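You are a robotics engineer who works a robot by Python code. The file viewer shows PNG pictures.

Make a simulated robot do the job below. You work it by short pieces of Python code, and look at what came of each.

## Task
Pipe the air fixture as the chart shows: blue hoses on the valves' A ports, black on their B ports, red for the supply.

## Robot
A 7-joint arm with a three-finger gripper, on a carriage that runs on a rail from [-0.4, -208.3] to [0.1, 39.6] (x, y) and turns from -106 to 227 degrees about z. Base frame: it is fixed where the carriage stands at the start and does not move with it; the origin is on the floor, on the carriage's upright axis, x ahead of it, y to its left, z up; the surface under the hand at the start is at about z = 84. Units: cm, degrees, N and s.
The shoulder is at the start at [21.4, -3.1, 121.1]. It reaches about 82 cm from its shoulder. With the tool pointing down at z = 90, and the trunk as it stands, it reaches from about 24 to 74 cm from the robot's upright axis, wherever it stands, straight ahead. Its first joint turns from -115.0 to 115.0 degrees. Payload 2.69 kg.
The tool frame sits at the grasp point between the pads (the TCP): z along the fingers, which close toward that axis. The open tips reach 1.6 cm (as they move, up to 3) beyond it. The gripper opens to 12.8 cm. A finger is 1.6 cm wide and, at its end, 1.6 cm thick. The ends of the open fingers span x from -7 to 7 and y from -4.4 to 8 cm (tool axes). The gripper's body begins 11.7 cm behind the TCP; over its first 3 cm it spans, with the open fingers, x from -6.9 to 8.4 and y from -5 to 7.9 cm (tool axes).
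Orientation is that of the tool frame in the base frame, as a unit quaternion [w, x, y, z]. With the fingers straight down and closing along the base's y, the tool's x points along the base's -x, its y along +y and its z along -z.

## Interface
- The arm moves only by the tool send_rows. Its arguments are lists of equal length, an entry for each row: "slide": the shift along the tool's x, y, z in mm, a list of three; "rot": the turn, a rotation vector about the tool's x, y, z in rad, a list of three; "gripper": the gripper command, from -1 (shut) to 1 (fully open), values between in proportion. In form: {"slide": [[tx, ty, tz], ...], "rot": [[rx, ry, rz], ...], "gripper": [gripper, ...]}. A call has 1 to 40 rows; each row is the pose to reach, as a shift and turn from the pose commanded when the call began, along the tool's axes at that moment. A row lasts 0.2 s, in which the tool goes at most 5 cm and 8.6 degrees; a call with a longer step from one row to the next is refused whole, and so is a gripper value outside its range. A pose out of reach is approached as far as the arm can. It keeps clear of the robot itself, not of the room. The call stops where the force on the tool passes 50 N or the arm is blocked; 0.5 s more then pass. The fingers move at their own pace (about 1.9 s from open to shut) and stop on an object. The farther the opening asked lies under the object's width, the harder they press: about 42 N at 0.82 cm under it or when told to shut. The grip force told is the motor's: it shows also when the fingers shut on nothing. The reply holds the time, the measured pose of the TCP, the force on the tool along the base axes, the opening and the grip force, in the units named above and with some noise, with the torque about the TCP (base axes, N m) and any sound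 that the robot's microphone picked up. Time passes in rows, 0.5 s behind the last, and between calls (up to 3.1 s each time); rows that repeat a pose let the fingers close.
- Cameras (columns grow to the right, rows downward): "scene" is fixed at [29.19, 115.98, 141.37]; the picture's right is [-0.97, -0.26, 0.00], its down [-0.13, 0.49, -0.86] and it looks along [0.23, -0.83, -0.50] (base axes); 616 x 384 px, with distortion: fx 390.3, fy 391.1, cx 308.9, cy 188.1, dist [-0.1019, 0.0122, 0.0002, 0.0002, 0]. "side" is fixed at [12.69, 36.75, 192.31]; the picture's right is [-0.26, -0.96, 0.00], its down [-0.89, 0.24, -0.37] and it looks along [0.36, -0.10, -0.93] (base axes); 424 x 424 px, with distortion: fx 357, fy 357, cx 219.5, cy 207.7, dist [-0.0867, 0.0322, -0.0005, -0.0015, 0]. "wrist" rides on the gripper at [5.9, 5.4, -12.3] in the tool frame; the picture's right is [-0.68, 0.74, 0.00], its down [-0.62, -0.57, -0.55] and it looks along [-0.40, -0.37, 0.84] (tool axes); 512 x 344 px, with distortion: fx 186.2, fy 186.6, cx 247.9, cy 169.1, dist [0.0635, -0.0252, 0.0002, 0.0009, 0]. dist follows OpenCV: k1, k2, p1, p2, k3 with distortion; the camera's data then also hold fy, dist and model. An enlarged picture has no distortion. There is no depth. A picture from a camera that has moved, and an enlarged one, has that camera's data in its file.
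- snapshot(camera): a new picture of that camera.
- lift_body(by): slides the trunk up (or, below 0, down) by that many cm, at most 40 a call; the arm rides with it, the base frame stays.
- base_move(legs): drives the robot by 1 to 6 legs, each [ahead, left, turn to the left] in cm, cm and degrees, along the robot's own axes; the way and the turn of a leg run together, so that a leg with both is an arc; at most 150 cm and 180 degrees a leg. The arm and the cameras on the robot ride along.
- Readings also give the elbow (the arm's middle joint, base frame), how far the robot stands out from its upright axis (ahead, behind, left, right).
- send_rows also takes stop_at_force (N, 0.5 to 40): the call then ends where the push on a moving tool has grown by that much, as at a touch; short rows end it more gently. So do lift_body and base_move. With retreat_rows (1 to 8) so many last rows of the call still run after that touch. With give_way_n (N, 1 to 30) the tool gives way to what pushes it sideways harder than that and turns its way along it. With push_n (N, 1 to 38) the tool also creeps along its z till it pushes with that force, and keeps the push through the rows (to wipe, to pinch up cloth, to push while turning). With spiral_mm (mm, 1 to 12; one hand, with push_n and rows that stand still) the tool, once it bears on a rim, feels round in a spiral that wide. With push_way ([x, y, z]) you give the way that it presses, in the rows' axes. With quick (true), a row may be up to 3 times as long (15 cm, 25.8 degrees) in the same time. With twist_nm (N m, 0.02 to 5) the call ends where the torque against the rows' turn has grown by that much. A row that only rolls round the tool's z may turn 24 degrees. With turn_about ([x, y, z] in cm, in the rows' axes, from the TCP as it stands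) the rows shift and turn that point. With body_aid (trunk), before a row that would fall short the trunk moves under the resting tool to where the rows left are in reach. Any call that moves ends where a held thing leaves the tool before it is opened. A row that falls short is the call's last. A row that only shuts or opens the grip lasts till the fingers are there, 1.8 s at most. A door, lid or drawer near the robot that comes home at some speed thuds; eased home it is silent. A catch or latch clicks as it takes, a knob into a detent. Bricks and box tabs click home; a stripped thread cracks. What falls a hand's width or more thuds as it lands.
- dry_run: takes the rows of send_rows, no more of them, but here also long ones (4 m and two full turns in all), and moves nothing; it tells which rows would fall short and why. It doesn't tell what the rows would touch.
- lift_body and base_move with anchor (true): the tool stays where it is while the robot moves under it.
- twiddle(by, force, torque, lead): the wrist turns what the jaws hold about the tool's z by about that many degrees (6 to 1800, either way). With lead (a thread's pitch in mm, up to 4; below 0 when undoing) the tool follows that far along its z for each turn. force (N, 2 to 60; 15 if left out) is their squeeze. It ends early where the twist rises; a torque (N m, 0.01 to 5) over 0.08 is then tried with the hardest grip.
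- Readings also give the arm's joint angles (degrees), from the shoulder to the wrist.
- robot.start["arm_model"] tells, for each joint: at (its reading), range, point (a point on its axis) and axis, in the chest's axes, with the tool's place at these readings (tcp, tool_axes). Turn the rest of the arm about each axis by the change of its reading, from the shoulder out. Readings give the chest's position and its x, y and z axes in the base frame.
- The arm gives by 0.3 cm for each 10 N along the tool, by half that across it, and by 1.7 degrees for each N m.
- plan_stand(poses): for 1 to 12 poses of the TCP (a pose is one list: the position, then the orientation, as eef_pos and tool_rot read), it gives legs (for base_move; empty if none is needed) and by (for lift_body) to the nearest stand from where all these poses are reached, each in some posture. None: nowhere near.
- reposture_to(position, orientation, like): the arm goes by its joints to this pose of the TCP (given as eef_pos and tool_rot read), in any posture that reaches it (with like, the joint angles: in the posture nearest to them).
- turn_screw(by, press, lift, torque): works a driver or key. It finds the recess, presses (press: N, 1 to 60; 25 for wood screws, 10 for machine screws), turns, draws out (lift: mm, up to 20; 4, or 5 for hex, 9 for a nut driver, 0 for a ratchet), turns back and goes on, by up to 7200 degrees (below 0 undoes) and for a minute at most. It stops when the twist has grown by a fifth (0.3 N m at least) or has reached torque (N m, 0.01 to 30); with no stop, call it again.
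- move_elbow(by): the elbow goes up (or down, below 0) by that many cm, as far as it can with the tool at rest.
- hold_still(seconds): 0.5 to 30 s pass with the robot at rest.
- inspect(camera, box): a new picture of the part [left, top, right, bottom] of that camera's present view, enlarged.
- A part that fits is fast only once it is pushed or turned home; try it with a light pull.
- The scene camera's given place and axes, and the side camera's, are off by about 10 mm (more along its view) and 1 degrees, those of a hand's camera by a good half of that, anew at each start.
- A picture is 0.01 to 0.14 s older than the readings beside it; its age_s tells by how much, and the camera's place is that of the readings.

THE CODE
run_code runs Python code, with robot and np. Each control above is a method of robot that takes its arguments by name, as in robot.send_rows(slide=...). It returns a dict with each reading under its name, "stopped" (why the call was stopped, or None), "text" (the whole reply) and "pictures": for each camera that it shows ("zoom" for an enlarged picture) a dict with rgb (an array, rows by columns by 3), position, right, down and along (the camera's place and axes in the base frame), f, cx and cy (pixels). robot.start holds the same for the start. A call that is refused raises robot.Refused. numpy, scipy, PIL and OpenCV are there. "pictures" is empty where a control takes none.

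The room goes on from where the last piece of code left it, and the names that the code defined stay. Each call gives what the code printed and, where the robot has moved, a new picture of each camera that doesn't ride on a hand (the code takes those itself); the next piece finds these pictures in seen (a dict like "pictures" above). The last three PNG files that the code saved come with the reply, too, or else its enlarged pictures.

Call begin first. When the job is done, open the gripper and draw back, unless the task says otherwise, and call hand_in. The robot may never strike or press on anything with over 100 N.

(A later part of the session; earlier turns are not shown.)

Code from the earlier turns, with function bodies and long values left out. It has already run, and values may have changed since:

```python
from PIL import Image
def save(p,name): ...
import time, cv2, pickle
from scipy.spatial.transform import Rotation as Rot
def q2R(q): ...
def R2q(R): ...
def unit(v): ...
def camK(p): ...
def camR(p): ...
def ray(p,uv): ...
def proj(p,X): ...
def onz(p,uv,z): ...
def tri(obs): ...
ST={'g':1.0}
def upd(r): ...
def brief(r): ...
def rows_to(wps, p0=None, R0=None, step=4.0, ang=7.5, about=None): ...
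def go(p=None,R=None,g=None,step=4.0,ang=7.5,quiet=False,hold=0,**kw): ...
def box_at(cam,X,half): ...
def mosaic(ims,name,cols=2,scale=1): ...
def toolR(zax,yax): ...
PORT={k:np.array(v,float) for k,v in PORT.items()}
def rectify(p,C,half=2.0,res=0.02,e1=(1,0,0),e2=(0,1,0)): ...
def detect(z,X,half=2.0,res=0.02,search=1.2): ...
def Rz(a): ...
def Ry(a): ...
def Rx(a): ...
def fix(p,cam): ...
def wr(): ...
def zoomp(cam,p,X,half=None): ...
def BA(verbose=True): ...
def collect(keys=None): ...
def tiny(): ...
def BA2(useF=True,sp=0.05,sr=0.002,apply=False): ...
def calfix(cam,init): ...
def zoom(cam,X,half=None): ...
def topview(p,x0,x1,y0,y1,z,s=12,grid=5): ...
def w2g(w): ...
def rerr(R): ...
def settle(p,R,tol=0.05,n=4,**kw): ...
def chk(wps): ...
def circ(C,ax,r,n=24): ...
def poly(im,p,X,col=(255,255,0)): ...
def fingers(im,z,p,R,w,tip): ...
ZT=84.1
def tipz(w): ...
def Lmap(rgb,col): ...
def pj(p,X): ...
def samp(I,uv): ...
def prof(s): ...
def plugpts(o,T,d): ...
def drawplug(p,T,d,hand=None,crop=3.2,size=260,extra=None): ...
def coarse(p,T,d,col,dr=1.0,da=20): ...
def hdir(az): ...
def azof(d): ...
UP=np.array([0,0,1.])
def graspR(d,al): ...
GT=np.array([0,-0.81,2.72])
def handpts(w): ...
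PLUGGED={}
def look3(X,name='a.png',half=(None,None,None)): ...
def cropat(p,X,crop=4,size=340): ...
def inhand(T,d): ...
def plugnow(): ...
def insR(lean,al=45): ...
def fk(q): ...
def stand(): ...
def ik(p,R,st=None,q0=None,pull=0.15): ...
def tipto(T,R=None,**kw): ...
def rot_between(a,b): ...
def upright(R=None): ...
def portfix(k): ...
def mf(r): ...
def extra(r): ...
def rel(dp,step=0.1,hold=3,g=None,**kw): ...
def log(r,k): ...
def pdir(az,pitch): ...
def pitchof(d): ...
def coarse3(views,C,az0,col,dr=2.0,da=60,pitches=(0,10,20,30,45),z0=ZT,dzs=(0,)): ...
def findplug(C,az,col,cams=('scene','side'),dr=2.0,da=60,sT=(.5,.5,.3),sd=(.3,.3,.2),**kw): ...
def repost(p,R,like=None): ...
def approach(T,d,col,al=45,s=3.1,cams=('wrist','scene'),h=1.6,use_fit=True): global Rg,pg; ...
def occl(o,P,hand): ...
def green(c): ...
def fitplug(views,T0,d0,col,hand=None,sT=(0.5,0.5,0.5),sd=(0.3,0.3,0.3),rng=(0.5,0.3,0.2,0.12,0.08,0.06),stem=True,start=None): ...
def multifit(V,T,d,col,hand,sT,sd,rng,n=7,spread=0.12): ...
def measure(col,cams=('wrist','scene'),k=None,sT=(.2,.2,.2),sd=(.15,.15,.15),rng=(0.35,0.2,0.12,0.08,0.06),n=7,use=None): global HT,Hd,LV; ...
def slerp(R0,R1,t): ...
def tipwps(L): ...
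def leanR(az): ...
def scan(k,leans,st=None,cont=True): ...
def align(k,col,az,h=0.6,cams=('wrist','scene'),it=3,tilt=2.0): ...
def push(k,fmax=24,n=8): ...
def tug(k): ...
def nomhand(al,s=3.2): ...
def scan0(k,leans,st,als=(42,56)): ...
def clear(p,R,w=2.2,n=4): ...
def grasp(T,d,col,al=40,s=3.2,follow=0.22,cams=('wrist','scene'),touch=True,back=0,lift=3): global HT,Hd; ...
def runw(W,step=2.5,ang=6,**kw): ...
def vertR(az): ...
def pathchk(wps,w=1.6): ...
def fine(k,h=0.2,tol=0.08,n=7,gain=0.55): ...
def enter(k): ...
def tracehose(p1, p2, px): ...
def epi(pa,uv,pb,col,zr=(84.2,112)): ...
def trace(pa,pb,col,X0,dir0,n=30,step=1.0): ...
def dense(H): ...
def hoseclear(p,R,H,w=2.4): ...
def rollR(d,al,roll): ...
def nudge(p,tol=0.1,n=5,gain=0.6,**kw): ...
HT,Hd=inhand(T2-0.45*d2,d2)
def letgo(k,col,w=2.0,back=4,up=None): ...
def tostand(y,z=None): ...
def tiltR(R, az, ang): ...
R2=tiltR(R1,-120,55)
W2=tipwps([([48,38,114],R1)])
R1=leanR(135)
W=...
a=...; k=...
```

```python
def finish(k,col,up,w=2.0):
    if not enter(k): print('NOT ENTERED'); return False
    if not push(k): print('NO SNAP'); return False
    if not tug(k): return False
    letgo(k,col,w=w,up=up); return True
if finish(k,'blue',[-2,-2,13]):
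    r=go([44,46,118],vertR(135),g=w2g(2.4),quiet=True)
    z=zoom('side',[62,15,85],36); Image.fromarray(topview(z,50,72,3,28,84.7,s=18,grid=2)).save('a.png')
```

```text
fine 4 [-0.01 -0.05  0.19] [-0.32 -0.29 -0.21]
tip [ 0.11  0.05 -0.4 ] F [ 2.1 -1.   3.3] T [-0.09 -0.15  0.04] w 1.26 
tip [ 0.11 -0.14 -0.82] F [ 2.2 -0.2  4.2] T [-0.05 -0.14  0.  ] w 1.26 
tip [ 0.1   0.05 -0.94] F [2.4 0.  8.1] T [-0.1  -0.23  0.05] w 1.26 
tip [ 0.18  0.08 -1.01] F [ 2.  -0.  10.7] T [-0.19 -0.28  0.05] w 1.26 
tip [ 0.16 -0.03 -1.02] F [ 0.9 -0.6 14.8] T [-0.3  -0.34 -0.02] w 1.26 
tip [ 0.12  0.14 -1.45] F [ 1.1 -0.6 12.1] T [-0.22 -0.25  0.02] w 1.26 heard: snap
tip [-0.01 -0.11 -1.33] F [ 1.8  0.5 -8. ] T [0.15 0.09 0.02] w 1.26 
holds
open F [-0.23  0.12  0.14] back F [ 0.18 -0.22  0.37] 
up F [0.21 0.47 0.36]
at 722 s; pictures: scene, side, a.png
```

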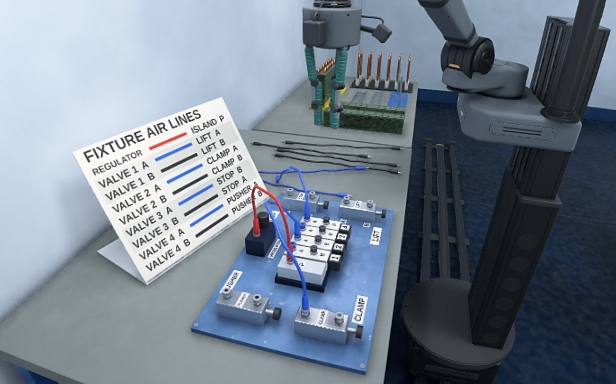

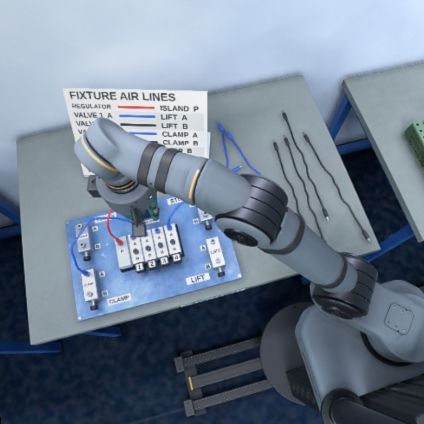

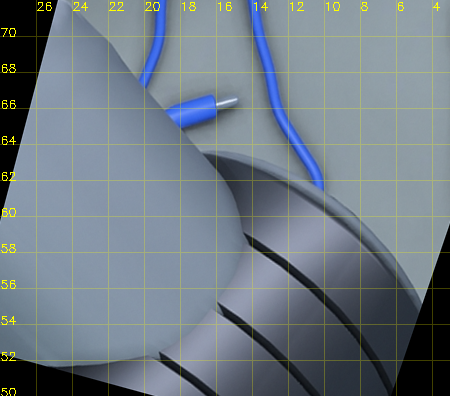

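```python
r=go([46,22,120],vertR(30),quiet=True); tostand(38,122)
r=go([46,52,120],vertR(0),quiet=True)
T,d,a=findplug([66,17.1,84.7],-78,'blue',dr=1.4,da=24,pitches=(0,10,20))
for al in (40,48,55):
    for dy in (0,10):
        R=graspR(Rz(dy)@d,al); p=T-3.2*d-R@GT; print(al,dy,clear(p,R,2.4,3),clear(p+[0,0,8],R,2.4,1),*ik(p,R))
mosaic(a,'a.png'); 
for lean in (90,110,135,150):
    R=insR(lean,55); p=PORT['PUA']-[0,0,1.4]-R@nomhand(55)[0]; print(lean,*ik(p,R,(39,0,119)),clear(p,R,2,4))
```

```text
stand (37.1, 0.0, 122.34) [ 46.03  59.35 119.74]
found [66.49 14.8  84.74] az -74.0 pitch -0.6 score 0.75 {'n': [44, 62], 'rms': 0.012, 'q': 63.2, 'off': array([0., 0., 0.])}
40 0 [(0.5, 'chart', 'cam'), (1.45, 'table', 'A'), (1.85, 'STA', 'body')] [(3.95, 'chart', 'cam')] [-17.53  19.93  75.06  89.46  99.53 -55.32  84.58] 3.906910414932787e-14
40 10 [(1.39, 'STA', 'body'), (1.45, 'table', 'A'), (1.82, 'chart', 'cam')] [(4.38, 'chart', 'B')] [-16.01  20.44  72.51 101.35  79.02 -55.69  97.65] 6.150352350147781e-14
48 0 [(0.46, 'chart', 'cam'), (1.95, 'table', 'A'), (3.63, 'STA', 'body')] [(3.55, 'chart', 'cam')] [-13.31  18.33  70.01  91.53 102.08 -45.56  73.99] 2.02974790449889e-14
48 10 [(0.93, 'chart', 'cam'), (1.95, 'table', 'A'), (3.12, 'STA', 'body')] [(4.64, 'chart', 'B')] [-13.01  20.37  67.51 101.57  79.47 -43.59  86.26] 2.5230318662657937e-14
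55 0 [(1.05, 'chart', 'cam'), (2.35, 'table', 'A'), (4.89, 'plate', 'A')] [(3.13, 'chart', 'cam')] [ -7.97  14.97  66.59  91.82 109.08 -38.16  61.23] 7.270933774059872e-14
55 10 [(0.53, 'chart', 'cam'), (2.35, 'table', 'A'), (4.89, 'STA', 'body')] [(4.12, 'chart', 'cam')] [ -8.23  17.51  64.21 100.31  85.9  -33.79  72.08] 8.941213881545399e-14
90 [-33.78 -19.54  94.02   8.35 -92.11 143.44  -9.75] 5.767734805200333 [(0.21, 'PUA', 'Ctip'), (0.73, 'PU', 'Ctip'), (3.24, 'PUB', 'Btip'), (4.01, 'plate', 'Ctip')]
110 [-46.55  -7.54  92.39  17.66 -89.76 126.99  -8.32] 1.2347666645175248 [(0.21, 'PUA', 'Ctip'), (0.71, 'PU', 'Ctip'), (3.39, 'PUB', 'Btip'), (4.01, 'plate', 'Ctip')]
135 [-30.3  -34.05  70.1   72.42 -79.23  86.95  27.78] 1.4373422650519453e-14 [(0.21, 'PUA', 'Ctip'), (0.71, 'PU', 'Ctip'), (2.45, 'PUB', 'C'), (3.58, 'CLAplug', 'cam')]
150 [-33.84 -31.35  61.11  98.86 -91.05  69.44  47.46] 2.6058040010386137e-14 [(0.21, 'PUA', 'Ctip'), (0.71, 'PU', 'Ctip'), (1.3, 'PUB', 'C'), (1.48, 'CLAplug', 'cam')]
at 731 s; pictures: scene, side, a.png
```

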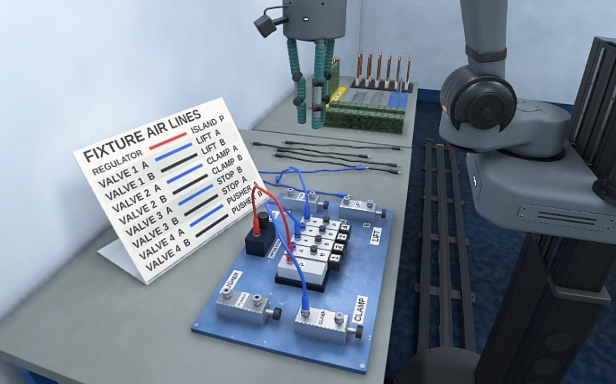

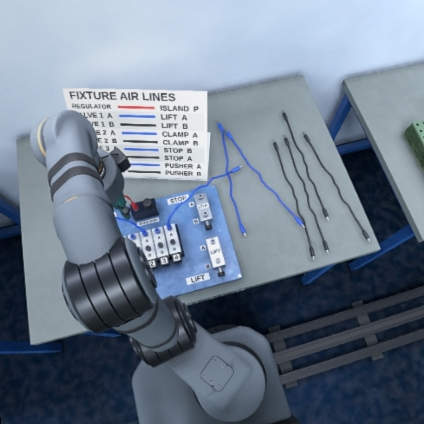

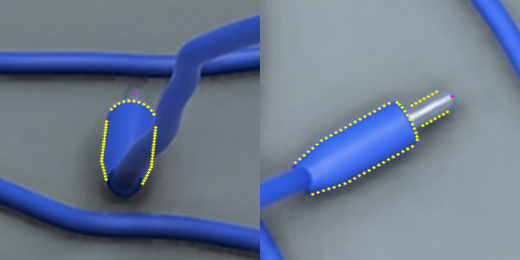

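```python
def pushtip(T,d,side,dist,s=0.6):
    # side +1 pushes the stem to the plug's left
    n=unit(np.cross(UP,d))*side; c=T-s*d; best=None
    for j in (0,120,240):
        R=vertR(azof(n)+j); q,e=ik([c[0],c[1],87],R); cl=clear(np.r_[c[:2],86.9]+n[:]*(dist-2),R,0.6,9); cl=min(x[0] for x in cl if x[1]!='table')
        sc=min(cl,5)-abs(q[6])/100-abs(((azof(R[:,1])-azof(ST['R'][:,1]))+180)%360-180)/200
        if best is None or sc>best[0]: best=(sc,R,cl)
    R=best[1]; w=0.6; zz=ZT+tipz(w)+0.2; p0=np.r_[(c-n*(w/2+1.6+0.28+0.6))[:2],zz]; p1=p0+n*(dist+0.6)
    W=[(p0+[0,0,14],R),(p0+[0,0,2],R)]; print('clear',best[2])
    if not pathchk(W+[(p1,R)],w): return
    ST['g']=w2g(w); runw(W,step=3); print(nudge(p0,tol=0.15,stop_at_force=4))
    r=rel(p1-p0,step=0.3,stop_at_force=5); print(mf(r),extra(r)); r=rel(-n*0.5+[0,0,1.5],step=0.5); r=rel([0,0,8],step=2,g=w2g(2.4))
r=go([56,30,120],vertR(0),quiet=True); r=go([60,14,110],vertR(16),quiet=True)
pushtip(T,d,+1,2.2)
r=go([52,8,104],quiet=True)
T,d,a=findplug(T-2.3*d+[0.8,0,0],-50,'blue',cams=('scene','side','wrist'),dr=1.4,da=32,pitches=(0,10,20)); mosaic(a,'a.png',cols=3)
for al in (42,50):
    R=graspR(d,al); p=T-3.2*d-R@GT; print(al,clear(p,R,2.4,3),clear(p+[0,0,8],R,2.4,1),*ik(p,R))
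```

```text
clear 5.98
[(3.2, 'table', 'C'), (6.1, 'chart', 'body'), (8.57, 'plate', 'A'), (19.59, 'STA', 'Btip')] every row is in reach
at [63.51, 14.54, 88.85] err 0.16 0.2 J [-12.4, 44.4, 72.7, 52.5, -17.5, 64.2, 145.2] w 0.56 F [-0.03  0.25 -0.33]
[-0.11 -0.    0.1 ]
[ 0.14 -0.17  0.27] 
found [68.69 16.25 84.67] az -34.4 pitch 0.4 score 0.57 {'n': [54, 6, 70], 'rms': 0.014, 'q': 74.5, 'off': array([0., 0., 0.])}
42 [(1.63, 'table', 'A'), (3.11, 'STA', 'body'), (3.44, 'plate', 'B')] [(5.44, 'chart', 'B')] [-40.23  69.37  69.56 104.3   18.55 -48.33 101.8 ] 2.7699936347052155e-14
50 [(2.12, 'table', 'A'), (3.58, 'chart', 'cam'), (3.92, 'plate', 'B')] [(5.46, 'chart', 'B')] [ 36.08 -37.83  62.93 114.47  49.47 -43.66  98.83] 2.5563318446818478e-14
at 753 s; pictures: scene, side, a.png
```

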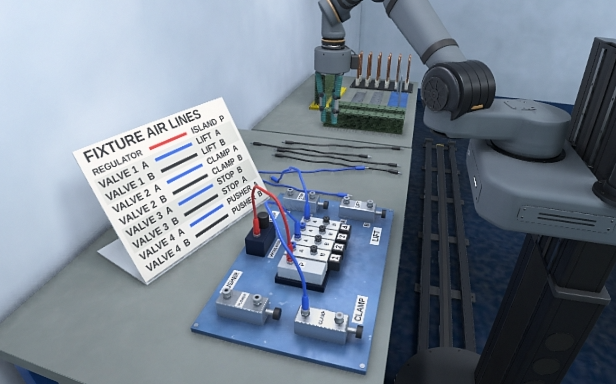

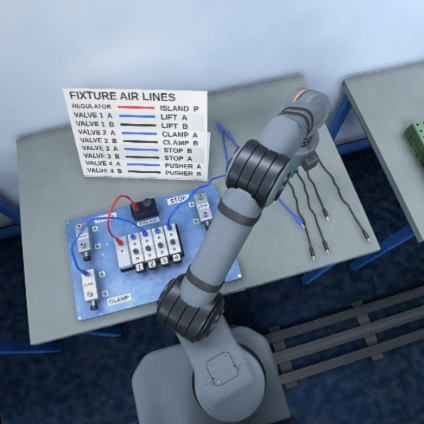

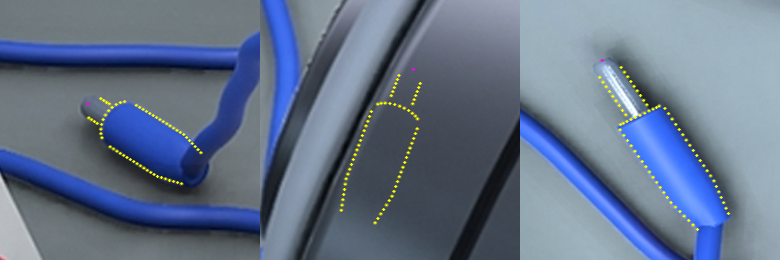

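```python
def grasp(T,d,col,al=40,s=3.2,follow=0.22,cams=('wrist','scene'),touch=True,back=0,lift=3,recheck=True):
    global HT,Hd,GTd
    def plan():
        Rg=graspR(d,al); return Rg,T-s*d-Rg@(GT-[0,0,0 if touch else 0.15]),unit(d*[1,1,0])
    Rg,pg,hd=plan()
    if np.linalg.norm(ST['p']-pg)>3: r=go(pg-back*hd+[0,0,5],Rg,step=2,quiet=True)
    r=go(pg-back*hd+[0,0,1.7],Rg,step=0.8,hold=1,quiet=True); pics=[]
    if recheck:
        V=[zoom(c,T-2*d,40 if c=='wrist' else None) for c in cams]; V[0]['so']=0.08; hand=(ST['p'],ST['R'],ST['r']['width'])
        T2,d2,info=multifit(V,T,d,col,hand,(.4,.4,.08),(.12,.12,.08),(0.5,0.3,0.15,0.1,0.06),n=5)
        pics=[drawplug(v,T2+v['off'],d2,hand) for v in V]; mv=np.linalg.norm(T2-s*d2-T+s*d)
        print('recheck moved %.2f az %.0f->%.0f'%(mv,azof(d),azof(d2)),info)
        if mv>0.6 or info['q']<14: print('PLUG MOVED OR NOT SEEN'); GTd=(T2,d2); return pics
        T,d=T2+info['off'],d2; Rg,pg,hd=plan(); r=go(pg-back*hd+[0,0,1.4],Rg,step=0.8,hold=1,quiet=True)
    nudge(pg-back*hd+[0,0,1.2],tol=0.12,n=3)
    if back:
        r=rel([0,0,-1.7],step=0.12,hold=0,stop_at_force=4); print('touch off-centre',ST['p']-pg,bool(r['stopped']))
        h=min(ST['p'][2]-pg[2],0.15)+0.2; r=rel([0,0,0.2]); r=go(pg+[0,0,h],Rg,step=0.3,hold=2,quiet=True,stop_at_force=6); print('slid',nudge(pg+[0,0,h],n=3),mf(r))
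        r=rel([0,0,-0.8],step=0.1,hold=0,stop_at_force=4)
    elif touch: r=rel([0,0,-1.7],step=0.12,hold=0,stop_at_force=4)
    else: nudge(pg,stop_at_force=4)
    print('touch',ST['p']-pg,bool(ST['r']['stopped']))
    if touch and ST['p'][2]-pg[2]>0.4: print('STOPPED HIGH'); X=T-2.4*d; GTd=(T,d); return pics+[cropat(zoom(c,X,34 if c=='wrist' else None),X,3.2,260) for c in cams]
    p0=ST['p'].copy(); R0=ST['R'].copy(); f=follow if touch else 0
    wps=[(p0+[0,0,-f/2],R0,ST['g'])]+[(p0+[0,0,-f],R0,-1)]*4
    r=upd(robot.send_rows(**rows_to(wps))); ST['g']=-1; print('closed w',r['width'],'F',mf(r),extra(r))
    HT,Hd=inhand(T,d); HT[0]=0
    r=rel([0,0,lift],step=1); print('lifted w',r['width'],'F',mf(r),extra(r))
    return pics+measure(col,cams,n=9)
Rg=graspR(d,46); pg=T-3.2*d-Rg@GT
W=[(pg+[-2,-4,16],slerp(ST['R'],Rg,0.7)),(pg+[1,-1,9],Rg)]
if pathchk(W+[(pg,Rg)],2.4):
    runw(W,step=2.5); a=grasp(T,d,'blue',al=46,back=-1.3); mosaic(a,'a.png',cols=4)
```

```text
[(1.88, 'table', 'A'), (3.67, 'plate', 'B'), (3.87, 'STA', 'body'), (4.54, 'chart', 'B')] every row is in reach
at [65.8, 17.75, 95.99] err 0.3 0.5 J [-76.1, 107.1, 66.4, 67.8, -48.1, 4.5, 138.6] w 2.44 F [ 0.01 -0.14 -0.2 ]
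recheck moved 0.08 az -34->-34 {'n': [41, 47], 'rms': 0.008, 'q': 51.4, 'off': array([ 0.01, -0.04,  0.02])}
touch off-centre [ 0.88 -0.85  0.12] True
slid [ 0.    0.04 -0.  ] [-0.07 -0.51  0.25]
touch [0.12 0.01 0.28] True
closed w 1.42 F [-1.14  0.08  2.23] 
lifted w 1.42 F [-0.14  0.2  -0.03] 
plug [69.   16.04 87.44] [ 0.86 -0.52 -0.  ] {'n': [29, 24], 'rms': 0.01, 'q': 32.6, 'off': array([ 0.03, -0.04,  0.03])} hand [0.16 1.63 5.06] [0.04 0.71 0.7 ]
at 774 s; pictures: scene, side, a.png
```

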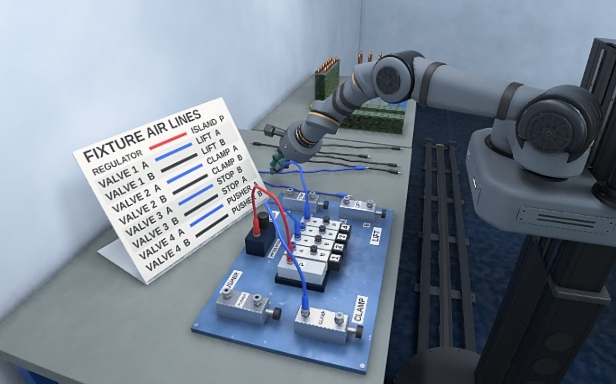

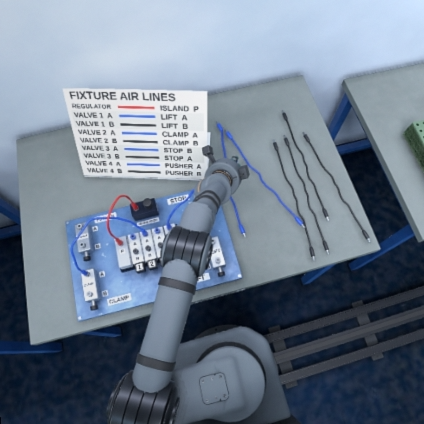

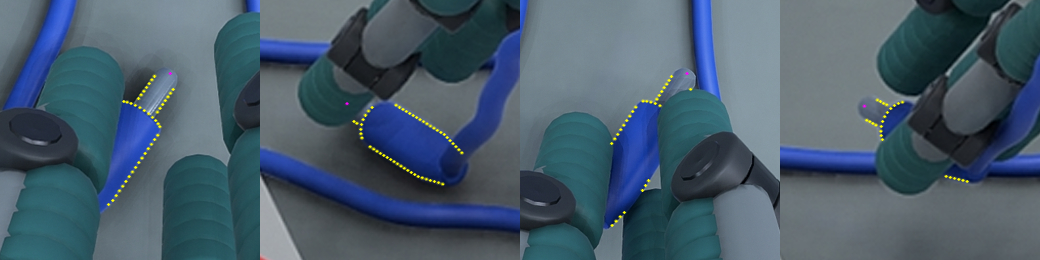

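```python
def plugR(az,pitch):
    # tool attitude that puts the held plug at this heading and pitch, no roll
    al=np.degrees(np.arccos(Hd[2])); dd=pdir(az,pitch); n=pdir(az,pitch-90); a=np.radians(al)
    R=toolR(np.cos(a)*dd-np.sin(a)*n,np.sin(a)*dd+np.cos(a)*n); return rot_between(R@Hd,dd)@R
W=tipwps([([67,21,98],plugR(-38,0)),([64,30,110],plugR(-35,5)),([67,44,115],plugR(0,10)),([62,56,115],plugR(50,15)),([57,64,114],plugR(95,35)),([57,68,106],plugR(125,70)),(PORT['PUA']+[0,0,6],plugR(133,90))])
if pathchk(W+tipwps([(PORT['PUA']+[0,0,-1.4],plugR(133,90))])):
    runw(W[:5],step=2,ang=5); s0=zoom('scene',[55,52,103],85)
    runw(W[5:],step=1.5,ang=4)
    a=measure('blue',n=12,sd=(.2,.2,.2)); mosaic(a,'a.png'); mosaic([s0,zoom('scene',[55,56,99],75)],'b.png')
```

```text
[(0.79, 'PUA', 'Ctip'), (1.48, 'PU', 'Ctip'), (3.17, 'PUB', 'C'), (4.56, 'chart', 'Btip')] every row is in reach
at [57.32, 61.69, 118.78] err 0.2 0.3 J [-57.7, 49.3, 35.8, 55.5, -23.6, 104.4, -27.2] w 1.42 F [-0.06  0.27 -0.27]
at [55.41, 71.37, 100.89] err 0.23 0.6 J [-89.8, 47.3, 63.0, 65.0, -74.5, 73.9, 10.9] w 1.41 F [ 0.05  0.01 -0.34]
plug [57.47 69.63 96.34] [ 0.09 -0.01 -1.  ] {'n': [24, 1], 'rms': 0.008, 'q': 16.4, 'off': array([0.01, 0.01, 0.02])} hand [-0.08  1.42  5.1 ] [-0.01  0.67  0.74]
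at 800 s; pictures: scene, side, a.png, b.png
```

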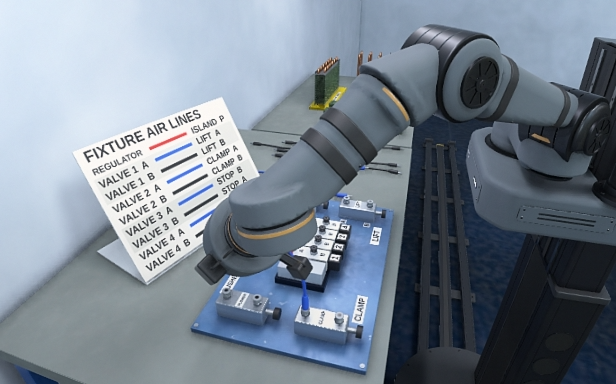

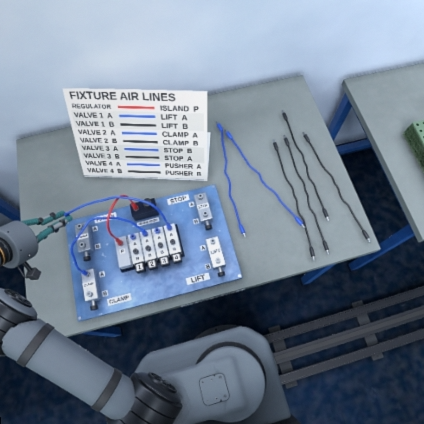

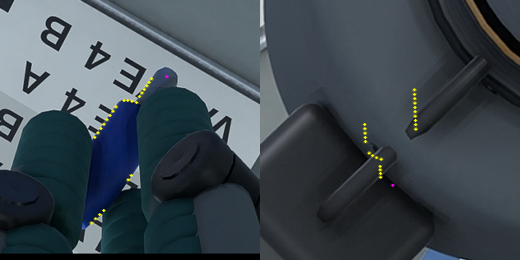

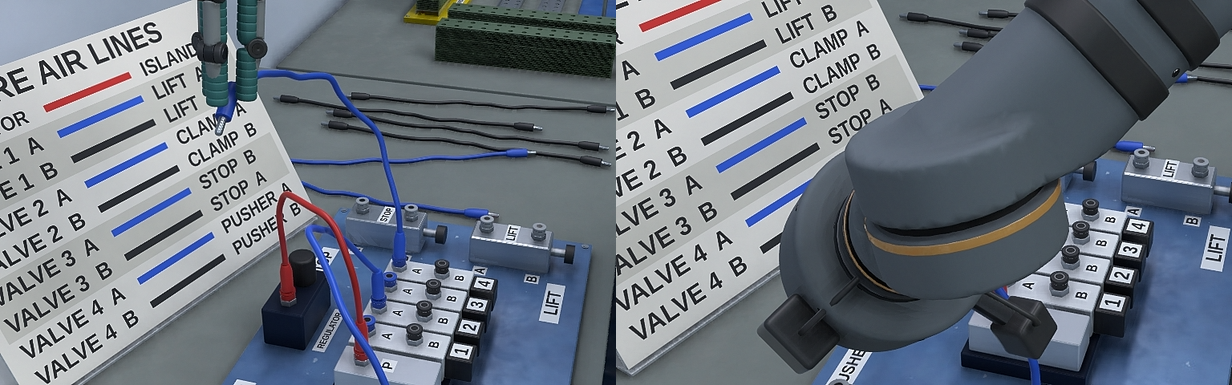

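```python
k='PUA'; a=measure('blue',('wrist','side'),n=9); a=align(k,'blue',133,cams=('wrist','side'),it=3); mosaic(a,'a.png')
```

```text
plug [57.37 69.69 96.35] [ 0.03  0.02 -1.  ] {'n': [25, 16], 'rms': 0.01, 'q': 27.2, 'off': array([0., 0., 0.])} hand [-0.05  1.49  5.  ] [0.01 0.71 0.7 ] 
plug [57.22 69.47 92.26] [ 0.02 -0.01 -1.  ] {'n': [23, 18], 'rms': 0.009, 'q': 26.9, 'off': array([-0.  ,  0.01, -0.01])} hand [-0.09  1.48  5.07] [0.01 0.7  0.71]  vs port [ 0.05 -0.1   1.85] port seen by wrist off [-0.02  0.04 -0.06] s=0.72; plug off [-0.    0.01 -0.01]
plug [57.16 69.62 91.02] [-0.02  0.02 -1.  ] {'n': [16, 19], 'rms': 0.008, 'q': 23.9, 'off': array([ 0.01,  0.03, -0.01])} hand [-0.16  1.6   5.01] [0.01 0.72 0.69]  vs port [-0.01  0.05  0.61] port seen by wrist off [ 0.05  0.14 -0.02] s=0.69; plug off [ 0.01  0.03 -0.01]
lean 133 alpha 46 [(0.79, 'PUA', 'Ctip'), (1.49, 'PU', 'Ctip'), (3.07, 'PUB', 'Ctip'), (4.79, 'plate', 'Ctip')] F [ 0.18 -0.44 -0.1 ]
at 815 s; pictures: scene, side, a.png
```

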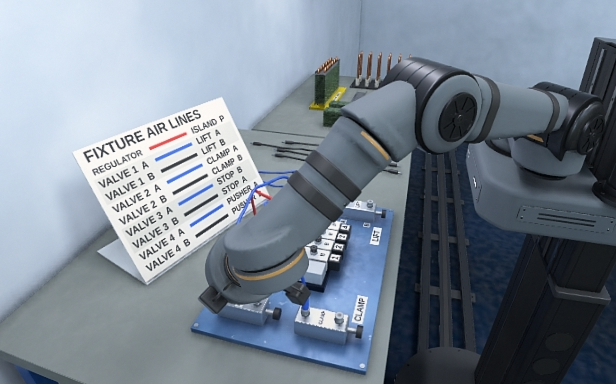

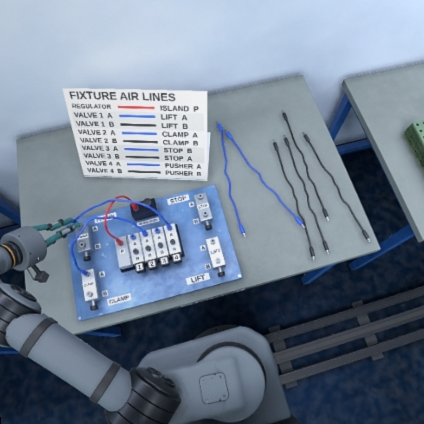

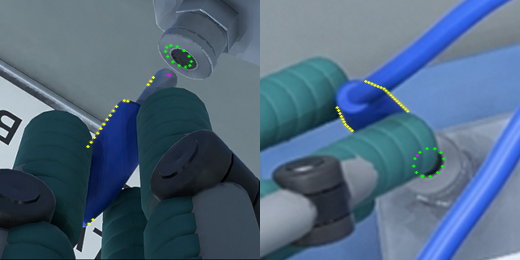

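```python
def measure(col,cams=('wrist','scene'),k=None,sT=(.2,.2,.2),sd=(.15,.15,.15),rng=(0.35,0.2,0.12,0.08,0.06),n=7,use=None):
    global HT,Hd,LV
    T,d=plugnow(); X=T-(1.5 if k is None else 1.0)*d; V=[]; hand=(ST['p'],ST['R'],ST['r']['width']); note=''
    for c in cams:
        v=zoom(c,X,34 if c=='wrist' else None)
        if v is None: continue
        if c=='wrist':
            v['so']=0.08
            if k is not None:
                P,s,vis=detect(v,PORT[k],half=2.0,search=0.6); u=unit(PORT[k]-v['position']); e=P-PORT[k]; e-=u*(e@u); note=f' portseen {e} s={s:.2f}'
                if s>0.55 and np.linalg.norm(e)<0.3: v['position']=v['position']-e; v['so']=0.025; hand=(ST['p']-e,ST['R'],hand[2])
        V.append(v)
    U=[v for i,v in enumerate(V) if use is None or i in use]; LV=V
    T2,d2,info=multifit(U,T,d,col,hand,sT,sd,rng,n); HT,Hd=inhand(T2,d2)
    print('plug',T2 if k is None else T2-PORT[k],d2,'n',info['n'],'q',info['q'],'hand',HT,Hd,note)
    ex=None if k is None else circ(PORT[k],UP,0.37,12)
    return [drawplug(v,T2+v.get('off',0),d2,hand,extra=ex) for v in V]
a=measure('blue',('wrist','side'),k,sT=(.15,.15,.15),sd=(.08,.08,.08),rng=(0.25,0.15,0.1,0.06),n=5)
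if finish(k,'blue',[-2,2,16],w=2.3):
    r=go([44,66,122],vertR(135),quiet=True); r=go([42,40,122],vertR(150),quiet=True); r=go([42,15,118],vertR(170),quiet=True)
    mosaic([zoom('scene',[51,55,95],70),zoom('side',[51,55,95],55)],'a.png')
```

```text
plug [-0.05 -0.05  0.63] [ 0.    0.01 -1.  ] n [16, 18] q 22.3 hand [-0.06  1.55  5.03] [0.   0.71 0.71]  portseen [ 0.05  0.14 -0.02] s=0.70
fine 5 [-0.05 -0.05  0.14] [-0.01 -0.08  0.  ]
tip [ 0.11 -0.03 -0.53] F [-2.2  0.   3.6] T [-0.06  0.03 -0.08] w 1.43 
tip [-0.02 -0.04 -0.85] F [-2.  -0.6  3.7] T [-0.1   0.04 -0.02] w 1.43 
tip [ 0.11 -0.12 -0.86] F [-0.9 -1.4  7. ] T [-0.17 -0.11 -0.03] w 1.43 
tip [ 0.11  0.02 -1.02] F [-2.2 -2.4 12. ] T [-0.28 -0.14 -0.02] w 1.43 
tip [ 0.04 -0.11 -1.11] F [-2.3 -1.9 15.9] T [-0.4  -0.19 -0.06] w 1.43 
tip [-0.09 -0.09 -1.44] F [-2.5 -1.8 13.9] T [-0.37 -0.14 -0.07] w 1.43 heard: snap
tip [ 0.11 -0.02 -1.5 ] F [-1.8 -2.1 -5.1] T [-0.02  0.11 -0.05] w 1.43 
holds
open F [-0.19 -0.06 -0.26] back F [-0.32  0.15 -0.04] 
up F [-0.21 -0.44  0.06]
at 859 s; pictures: scene, side, a.png
```

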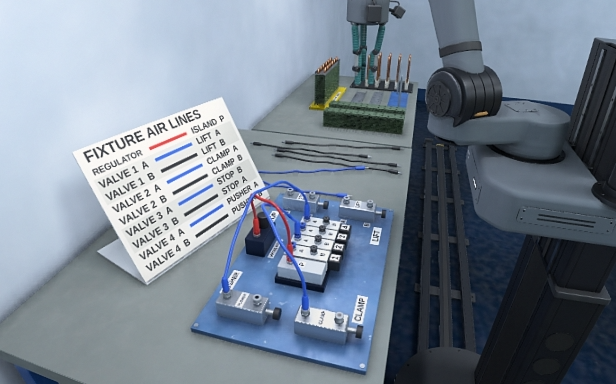

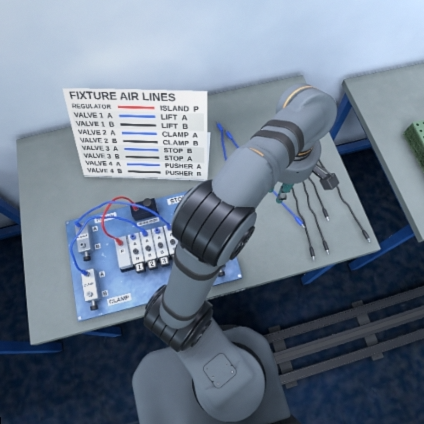

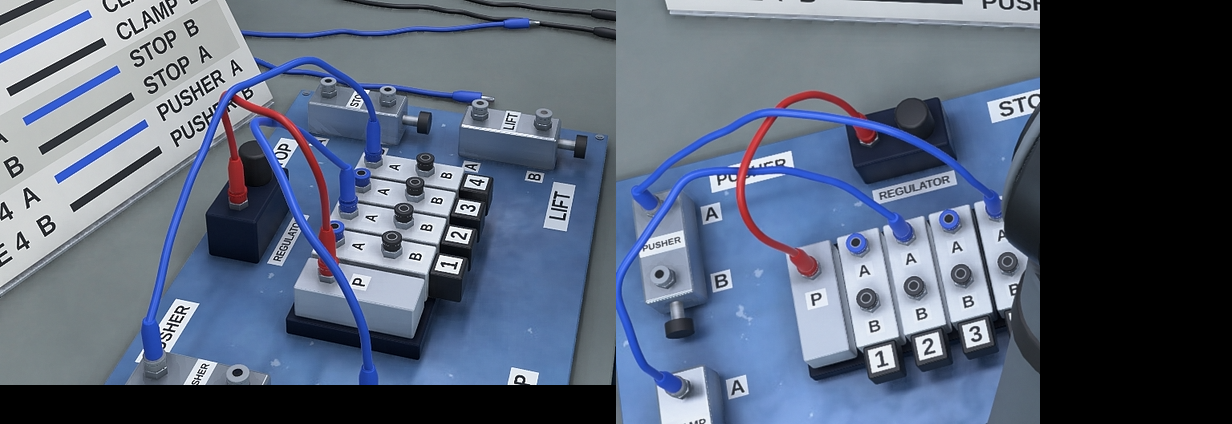

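```python
def scan0(k,leans,st,als=(44,),extra_pl=()):
    for e_ in extra_pl: PLUGGED[e_]='x'
    for az in leans:
        for al in als:
            R=insR(az,al); p=PORT[k]-[0,0,1.4]-R@nomhand(al)[0]; q,e=ik(p,R,st)
            print(k,az,al,q.round(0),round(e,1),[c for c in clear(p,R,1.9,8) if c[1]!=k and c[1] not in('isl','ST','LI','CL','PU')][:3])
    for e_ in extra_pl: del PLUGGED[e_]
scan0('STA',(135,150,165),(0,0,123)); scan0('STB',(135,150),(0,0,123)); scan0('LIA',(120,140),(-5,0,123)); scan0('3A',(165,180),(0,0,123),(50,)); scan0('1A',(165,180,195),(10,0,123),(50,))
r=go([44,45,122],vertR(170),quiet=True)
z=zoom('side',[58,2,84.6],88); Image.fromarray(topview(z,25,92,-20,28,84.6,s=9)).save('a.png')
```

```text
STA 135 44 [-38. -20.  67.  78. -71.  70.  31.] 0.0 [(2.88, 'STB', 'C'), (3.49, '4Aplug', 'box'), (4.41, 'plate', 'Ctip')]
STA 150 44 [-32. -30.  61.  96. -82.  57.  44.] 0.0 [(1.96, 'STB', 'C'), (3.82, '4Aplug', 'box'), (4.15, 'STr', 'C')]
STA 165 44 [-19. -46.  58. 107. -98.  51.  55.] 0.0 [(1.34, 'STB', 'C'), (3.81, 'STr', 'C'), (4.41, 'plate', 'Ctip')]
STB 135 44 [-40. -24.  63.  90. -69.  68.  41.] 0.0 [(1.47, 'STr', 'Ctip'), (4.0, 'STA', 'Atip'), (4.44, 'plate', 'Ctip')]
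STB 150 44 [-35. -33.  58. 106. -82.  56.  54.] 0.0 [(1.44, 'STr', 'Ctip'), (3.95, 'LIA', 'C'), (4.42, 'STA', 'Atip')]
LIA 120 44 [-53. -17.  70.  70. -60.  88.  34.] 0.0 [(3.56, 'LIB', 'Btip'), (4.09, 'STr', 'Atip'), (4.43, 'plate', 'Ctip')]
LIA 140 44 [-51. -26.  62.  94. -66.  68.  46.] 0.0 [(2.55, 'LIB', 'C'), (4.4, 'STr', 'Atip'), (4.43, 'plate', 'Ctip')]
3A 165 50 [-38. -42.  70.  76. -81.  71.  31.] 0.0 [(0.65, '3B', 'Ctip'), (0.66, '2Aplug', 'Atip'), (0.87, '4Aplug', 'Btip')]
3A 180 50 [ -38.  -41.   62.   99. -100.   57.   51.] 0.0 [(0.48, '3B', 'Ctip'), (0.79, '2Aplug', 'Atip'), (0.8, '4Aplug', 'Btip')]
1A 165 50 [-44. -33.  65.  90. -86.  65.  42.] 0.0 [(0.61, 'Pplug', 'A'), (0.65, '1B', 'Ctip'), (0.87, '2Aplug', 'Btip')]
1A 180 50 [ -34.  -46.   61.  105. -103.   57.   56.] 0.0 [(0.48, '1B', 'Ctip'), (0.8, '2Aplug', 'Btip'), (1.11, 'Pplug', 'Atip')]
1A 195 50 [-58.  -6.  57. 128.  63. -63. -68.] 0.0 [(0.65, '1B', 'Ctip'), (0.66, '2Aplug', 'Btip'), (1.17, 'Pplug', 'Atip')]
at 861 s; pictures: scene, side, a.png
```

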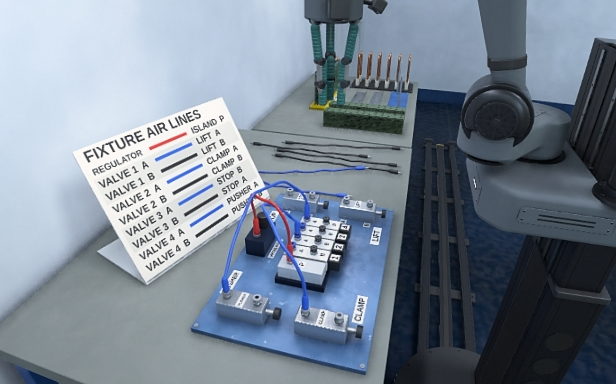

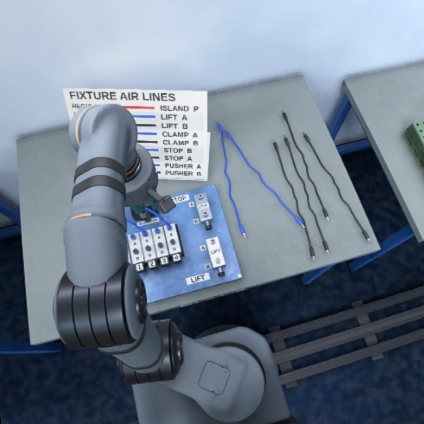

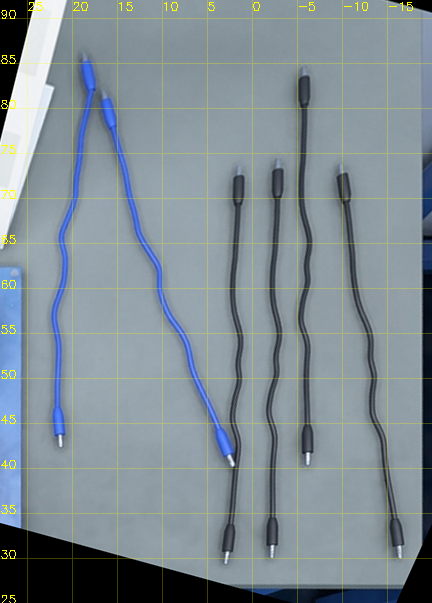

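```python
def pick_near(C,az,col,al=40,ystand=-4,**kw):
    global T,d
    tostand(ystand,123)
    T,d,a=findplug(C,az,col,dr=1.2,da=16,pitches=(0,),cams=kw.pop('fcams',('scene','side')))
    Rg=graspR(d,al); pg=T-3.2*d-Rg@GT
    hi=np.array([pg[0]+8,pg[1]+3,116.]); like=ik(hi,vertR(azof(d)))[0]
    W=[(hi,vertR(azof(d))),(pg+[3,0,12],Rg),(pg+[0,0,5],Rg)]
    if pathchk(W+[(pg,Rg)],2.3):
        ST['g']=w2g(2.35); runw(W,step=3.5,ang=7); a+=grasp(T,d,col,al=al,**kw)
    mosaic(a,'a.png',cols=6,scale=0.75)
r=go([44,75,122],vertR(170),quiet=True) if False else None
pick_near([31.7,2.8,84.7],172,'black')
```

```text
stand (-4.48, -0.1, 122.9) [ 44.13   2.85 122.88]
found [27.95  3.94 84.21] az 171.4 pitch 3.0 score 0.46 {'n': [15, 12], 'rms': 0.013, 'q': 12.2, 'off': array([0., 0., 0.])}
[(1.37, 'table', 'A'), (18.78, 'plate', 'box'), (21.35, 'LI', 'box'), (22.61, 'LIA', 'box')] every row is in reach
at [32.6, 3.38, 91.6] err 0.26 0.2 J [-44.9, 54.4, 63.1, 102.8, -21.2, 72.1, -110.4] w 2.34 F [ 0.21 -0.06  0.2 ]
recheck moved 0.04 az 171->171 {'n': [0, 12], 'rms': 0.007, 'q': 7.3, 'off': array([0., 0., 0.])}
PLUG MOVED OR NOT SEEN
at 872 s; pictures: scene, side, a.png
```

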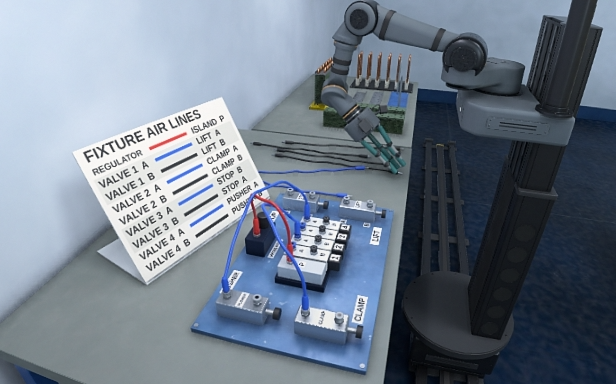

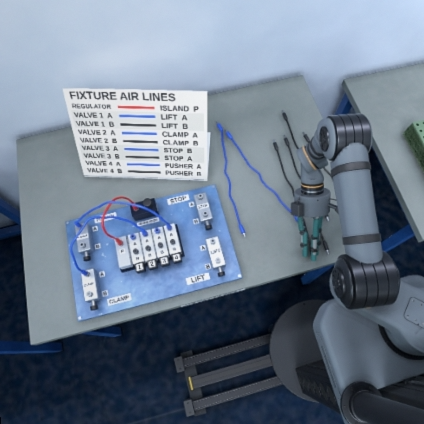

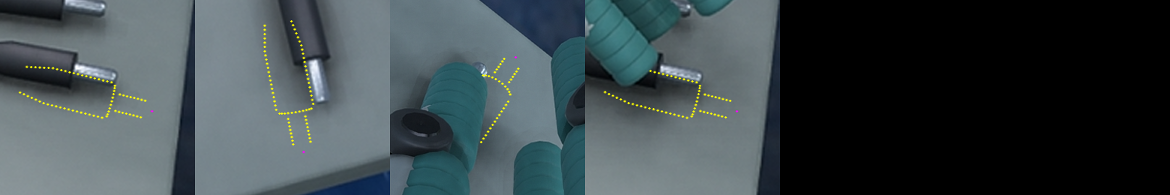

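```python
r=rel([3,0,6],step=2)
V=[zoom(c,[31.7,2.8,84.7],40 if c=='wrist' else None) for c in ('scene','side','wrist')]
for v in V:
    print([samp(v['rgb'],pj(v,np.array([X])))[0].tolist() for X in ([31.5,2.85,84.7],[31.5,2.85,85.2],[32.3,2.75,84.8],[31.5,3.9,84.1],[31.5,1.7,84.1],[31.5,6,84.1],[28,0,84.1])])
X=np.array([31.7,2.8,84.7]); ims=[cropat(v,X,4,260) for v in V]
mosaic(ims+[np.repeat((Lmap(i,'black')*255).astype(np.uint8)[...,None],3,2) for i in ims],'a.png',cols=6,scale=0.8)
```

```text
[[44, 50, 57], [91, 94, 102], [53, 58, 65], [96, 104, 106], [43, 49, 56], [122, 133, 137], [117, 130, 133]]
[[59, 64, 74], [75, 78, 89], [59, 64, 73], [103, 112, 118], [74, 81, 86], [123, 135, 142], [119, 132, 139]]
[[57, 63, 74], [54, 62, 71], [58, 65, 74], [48, 88, 97], [71, 84, 90], [39, 83, 89], [109, 129, 137]]
at 873 s; pictures: scene, side, a.png
```

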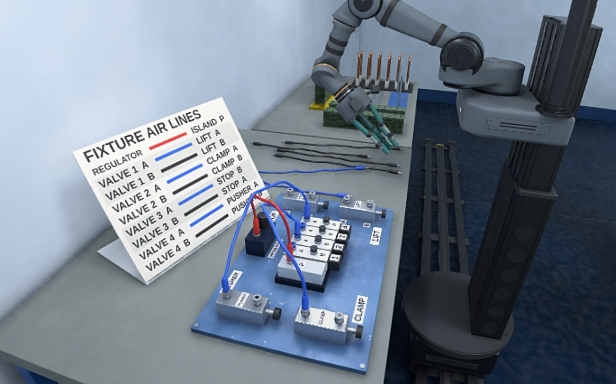

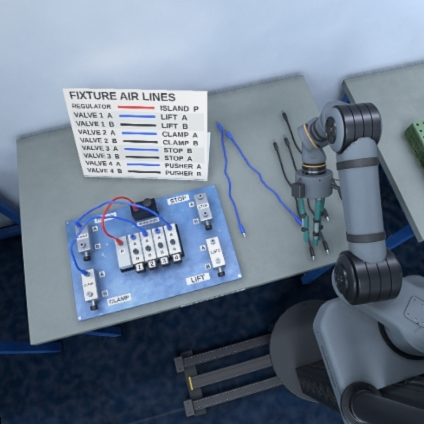

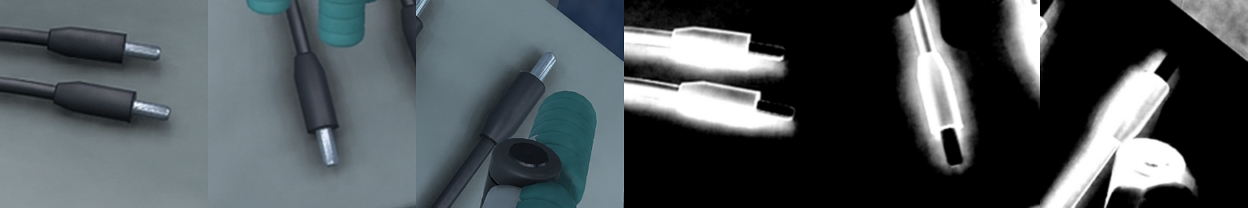

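```python
_Lmap=Lmap
def Lmap(rgb,col):
    if col!='black': return _Lmap(rgb,col)
    f=cv2.GaussianBlur(rgb.astype(np.float32),(0,0),1.2); R,G,B=f[...,0],f[...,1],f[...,2]
    m=((R+B)/2-G)/(G+10); blue=(B-R)/(G+10)
    return np.clip((m+0.016)/0.03,0,1)*np.clip((135-f.max(2))/30,0,1)*np.clip((0.6-blue)/0.2,0,1)*np.clip(((B-R)+8)/8,0,1)
import inspect as _i
def edgeE(col,L,G,A,B,Ain,Bout,K,rg,stem):
    GA,GB=samp(G,A),samp(G,B); E2=np.linalg.norm(GA-GB,axis=-1)/100
    if col=='black':
        dY=(GB-GA).mean(-1)/30; dY=np.clip(np.where(dY>0,dY,-0.5*dY),0,1.3)
        E=samp(L,Ain)*(1-0.75*samp(L,Bout))*(0.15+0.75*np.maximum(dY,np.clip(E2*2,0,1)*0.8))
    else: E=(samp(L,A)-samp(L,B))*(0.6+np.clip(E2,0,1.5)*0.4)
    return np.where((K==2)[:,None],np.clip(E2*1.5,0,0.8)*(stem and rg<0.13)*~green(GA)*~green(GB),E*np.where(green(GB),0.55,1))
def fitplug(views,T0,d0,col,hand=None,sT=(0.5,0.5,0.5),sd=(0.3,0.3,0.3),rng=(0.5,0.3,0.2,0.12,0.08,0.06),stem=True,start=None):
    T0=np.array(T0,float); d0=unit(d0); T,d=(T0.copy(),d0.copy()) if start is None else start
    for p in views:
        if p.get('_c')!=col: p['_L']=Lmap(p['rgb'],col); p['_G']=cv2.GaussianBlur(p['rgb'].astype(np.float32),(0,0),0.8); p['_c']=col
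    off=np.zeros(3); so=max([p.get('so',0) for p in views]+[1e-4])
    for rg in rng:
        M=[]
        for vi,p in enumerate(views):
            L,G=p['_L'],p['_G']; isw=p.get('so',0)>0; o=np.array(p['position']); P,N,K=plugpts(o,T+off*isw,d)
            ok=~occl(o,P,hand)
            uv=pj(p,P); ok&=(uv[:,0]>3)&(uv[:,1]>3)&(uv[:,0]<L.shape[1]-3)&(uv[:,1]<L.shape[0]-3)
            ts=np.linspace(-rg,rg,41); h=max(0.03,1.3*np.linalg.norm(T-o)/p['f'])
            at=lambda q: pj(p,P[:,None]+N[:,None]*(ts+q)[None,:,None])
            E=edgeE(col,L,G,at(-h),at(h),at(-h-0.06),at(h+0.06),K,rg,stem)*(1-0.25*(ts/rg)**2)
            j=E.argmax(1); e=E.max(1); ok&=(e>0.2)&(j>0)&(j<40)
            for i in np.where(ok)[0]: M.append((P[i]-off*isw,N[i],ts[j[i]],min(e[i],0.8)*(0.7 if K[i]==2 else 1),isw,vi))
        if len(M)<6: return T,d,dict(n=len(M),rms=9,q=0,off=off)
        P,N,t,w,iw,vis=[np.array([m[i] for m in M]) for i in range(6)]
        C=T-2.4*d; s=(P-C)@d; J=np.c_[N,N*s[:,None],N*iw[:,None]]; x=np.zeros(9); sig=0.03+rg*0.1
        Wp=np.diag(np.r_[1/np.array(sT),1/np.array(sd),np.ones(3)/so]); b0=np.r_[(T0-2.4*d0)-C,d0-d,-off]
        for it in range(8):
            r=t-J@x; ww=w/sig/np.sqrt(1+(r/(sig*(3 if it==0 else 1)))**2)**(2 if it>2 else 1)
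            x=np.linalg.lstsq(np.r_[J*ww[:,None],Wp,[np.r_[0,0,0,d*100,0,0,0]]],np.r_[t*ww,Wp@b0,0],rcond=None)[0]
        d=unit(d+x[3:6]); T=C+x[:3]+2.4*d; off=off+x[6:]
    r=t-J@x
    for p in views: p['off']=off*(p.get('so',0)>0)
    q=float(np.sum(w*np.exp(-(r/0.03)**2))-0.25*np.sum((Wp@(x-b0))**2))
    return T,d,dict(n=[int((vis==i).sum()) for i in range(len(views))],rms=round(float(np.sqrt(np.mean(r**2))),3),q=round(q,1),off=off.round(2))
T,d,a=findplug([31.7,2.8,84.7],172,'black',dr=1.2,da=16,pitches=(0,),cams=('scene','side','wrist'))
mosaic(a+[np.repeat((Lmap(i,'black')*255).astype(np.uint8)[...,None],3,2) for i in ims],'a.png',cols=6,scale=0.8)
```

```text
found [29.29  2.94 84.76] az 172.9 pitch -0.4 score 0.85 {'n': [65, 69, 52], 'rms': 0.017, 'q': 96.1, 'off': array([0., 0., 0.])}
at 873 s; pictures: a.png
```

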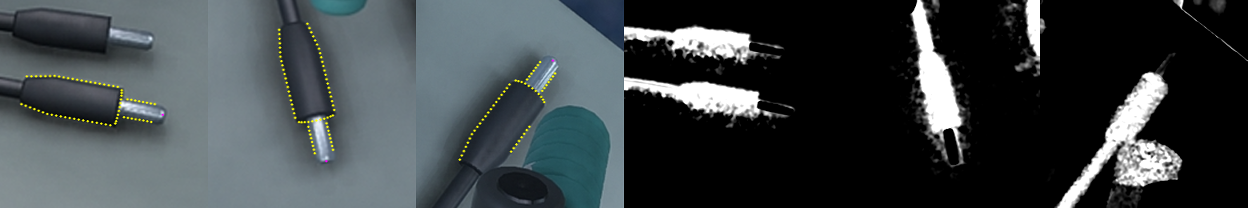

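```python
a=grasp(T,d,'black',al=40)
if ST['g']==-1:
    R1=leanR(145)
    W=tipwps([([34,3,98],ST['R']),([44,4,112],slerp(ST['R'],vertR(170),0.5)),([54,8,116],vertR(155)),([64,10,113],R1)])
    if pathchk(W):
        runw(W,step=2,ang=5); a+=measure('black')
        save(zoom('scene',[70,5,98],70),'b.png')
mosaic(a,'a.png',cols=6,scale=0.75)
```

```text
recheck moved 0.05 az 173->173 {'n': [32, 53], 'rms': 0.016, 'q': 40.4, 'off': array([-0.04, -0.02,  0.01])}
touch [ 0.13 -0.1   0.21] True
closed w 1.37 F [-0.29  0.73  2.18] 
lifted w 1.31 F [0.21 0.17 0.12] 
plug [29.34  2.69 87.65] [-0.99  0.1  -0.02] n [21, 38] q 32.0 hand [0.04 1.17 5.34] [0.02 0.62 0.79] 
[(6.41, 'table', 'A'), (18.56, 'chart', 'Atip'), (21.35, 'plate', 'Atip'), (23.97, 'LI', 'box')] every row is in reach
at [61.99, 11.33, 117.88] err 0.09 0.5 J [-72.4, 55.9, 27.1, 87.9, -55.3, 55.2, -28.0] w 1.31 F [-0.29 -0.26 -0.31]
plug [ 63.95   9.98 112.94] [ 0.01 -0.01 -1.  ] n [20, 39] q 33.7 hand [-0.    1.14  5.37] [0.02 0.59 0.8 ]
at 899 s; pictures: scene, side, b.png, a.png
```

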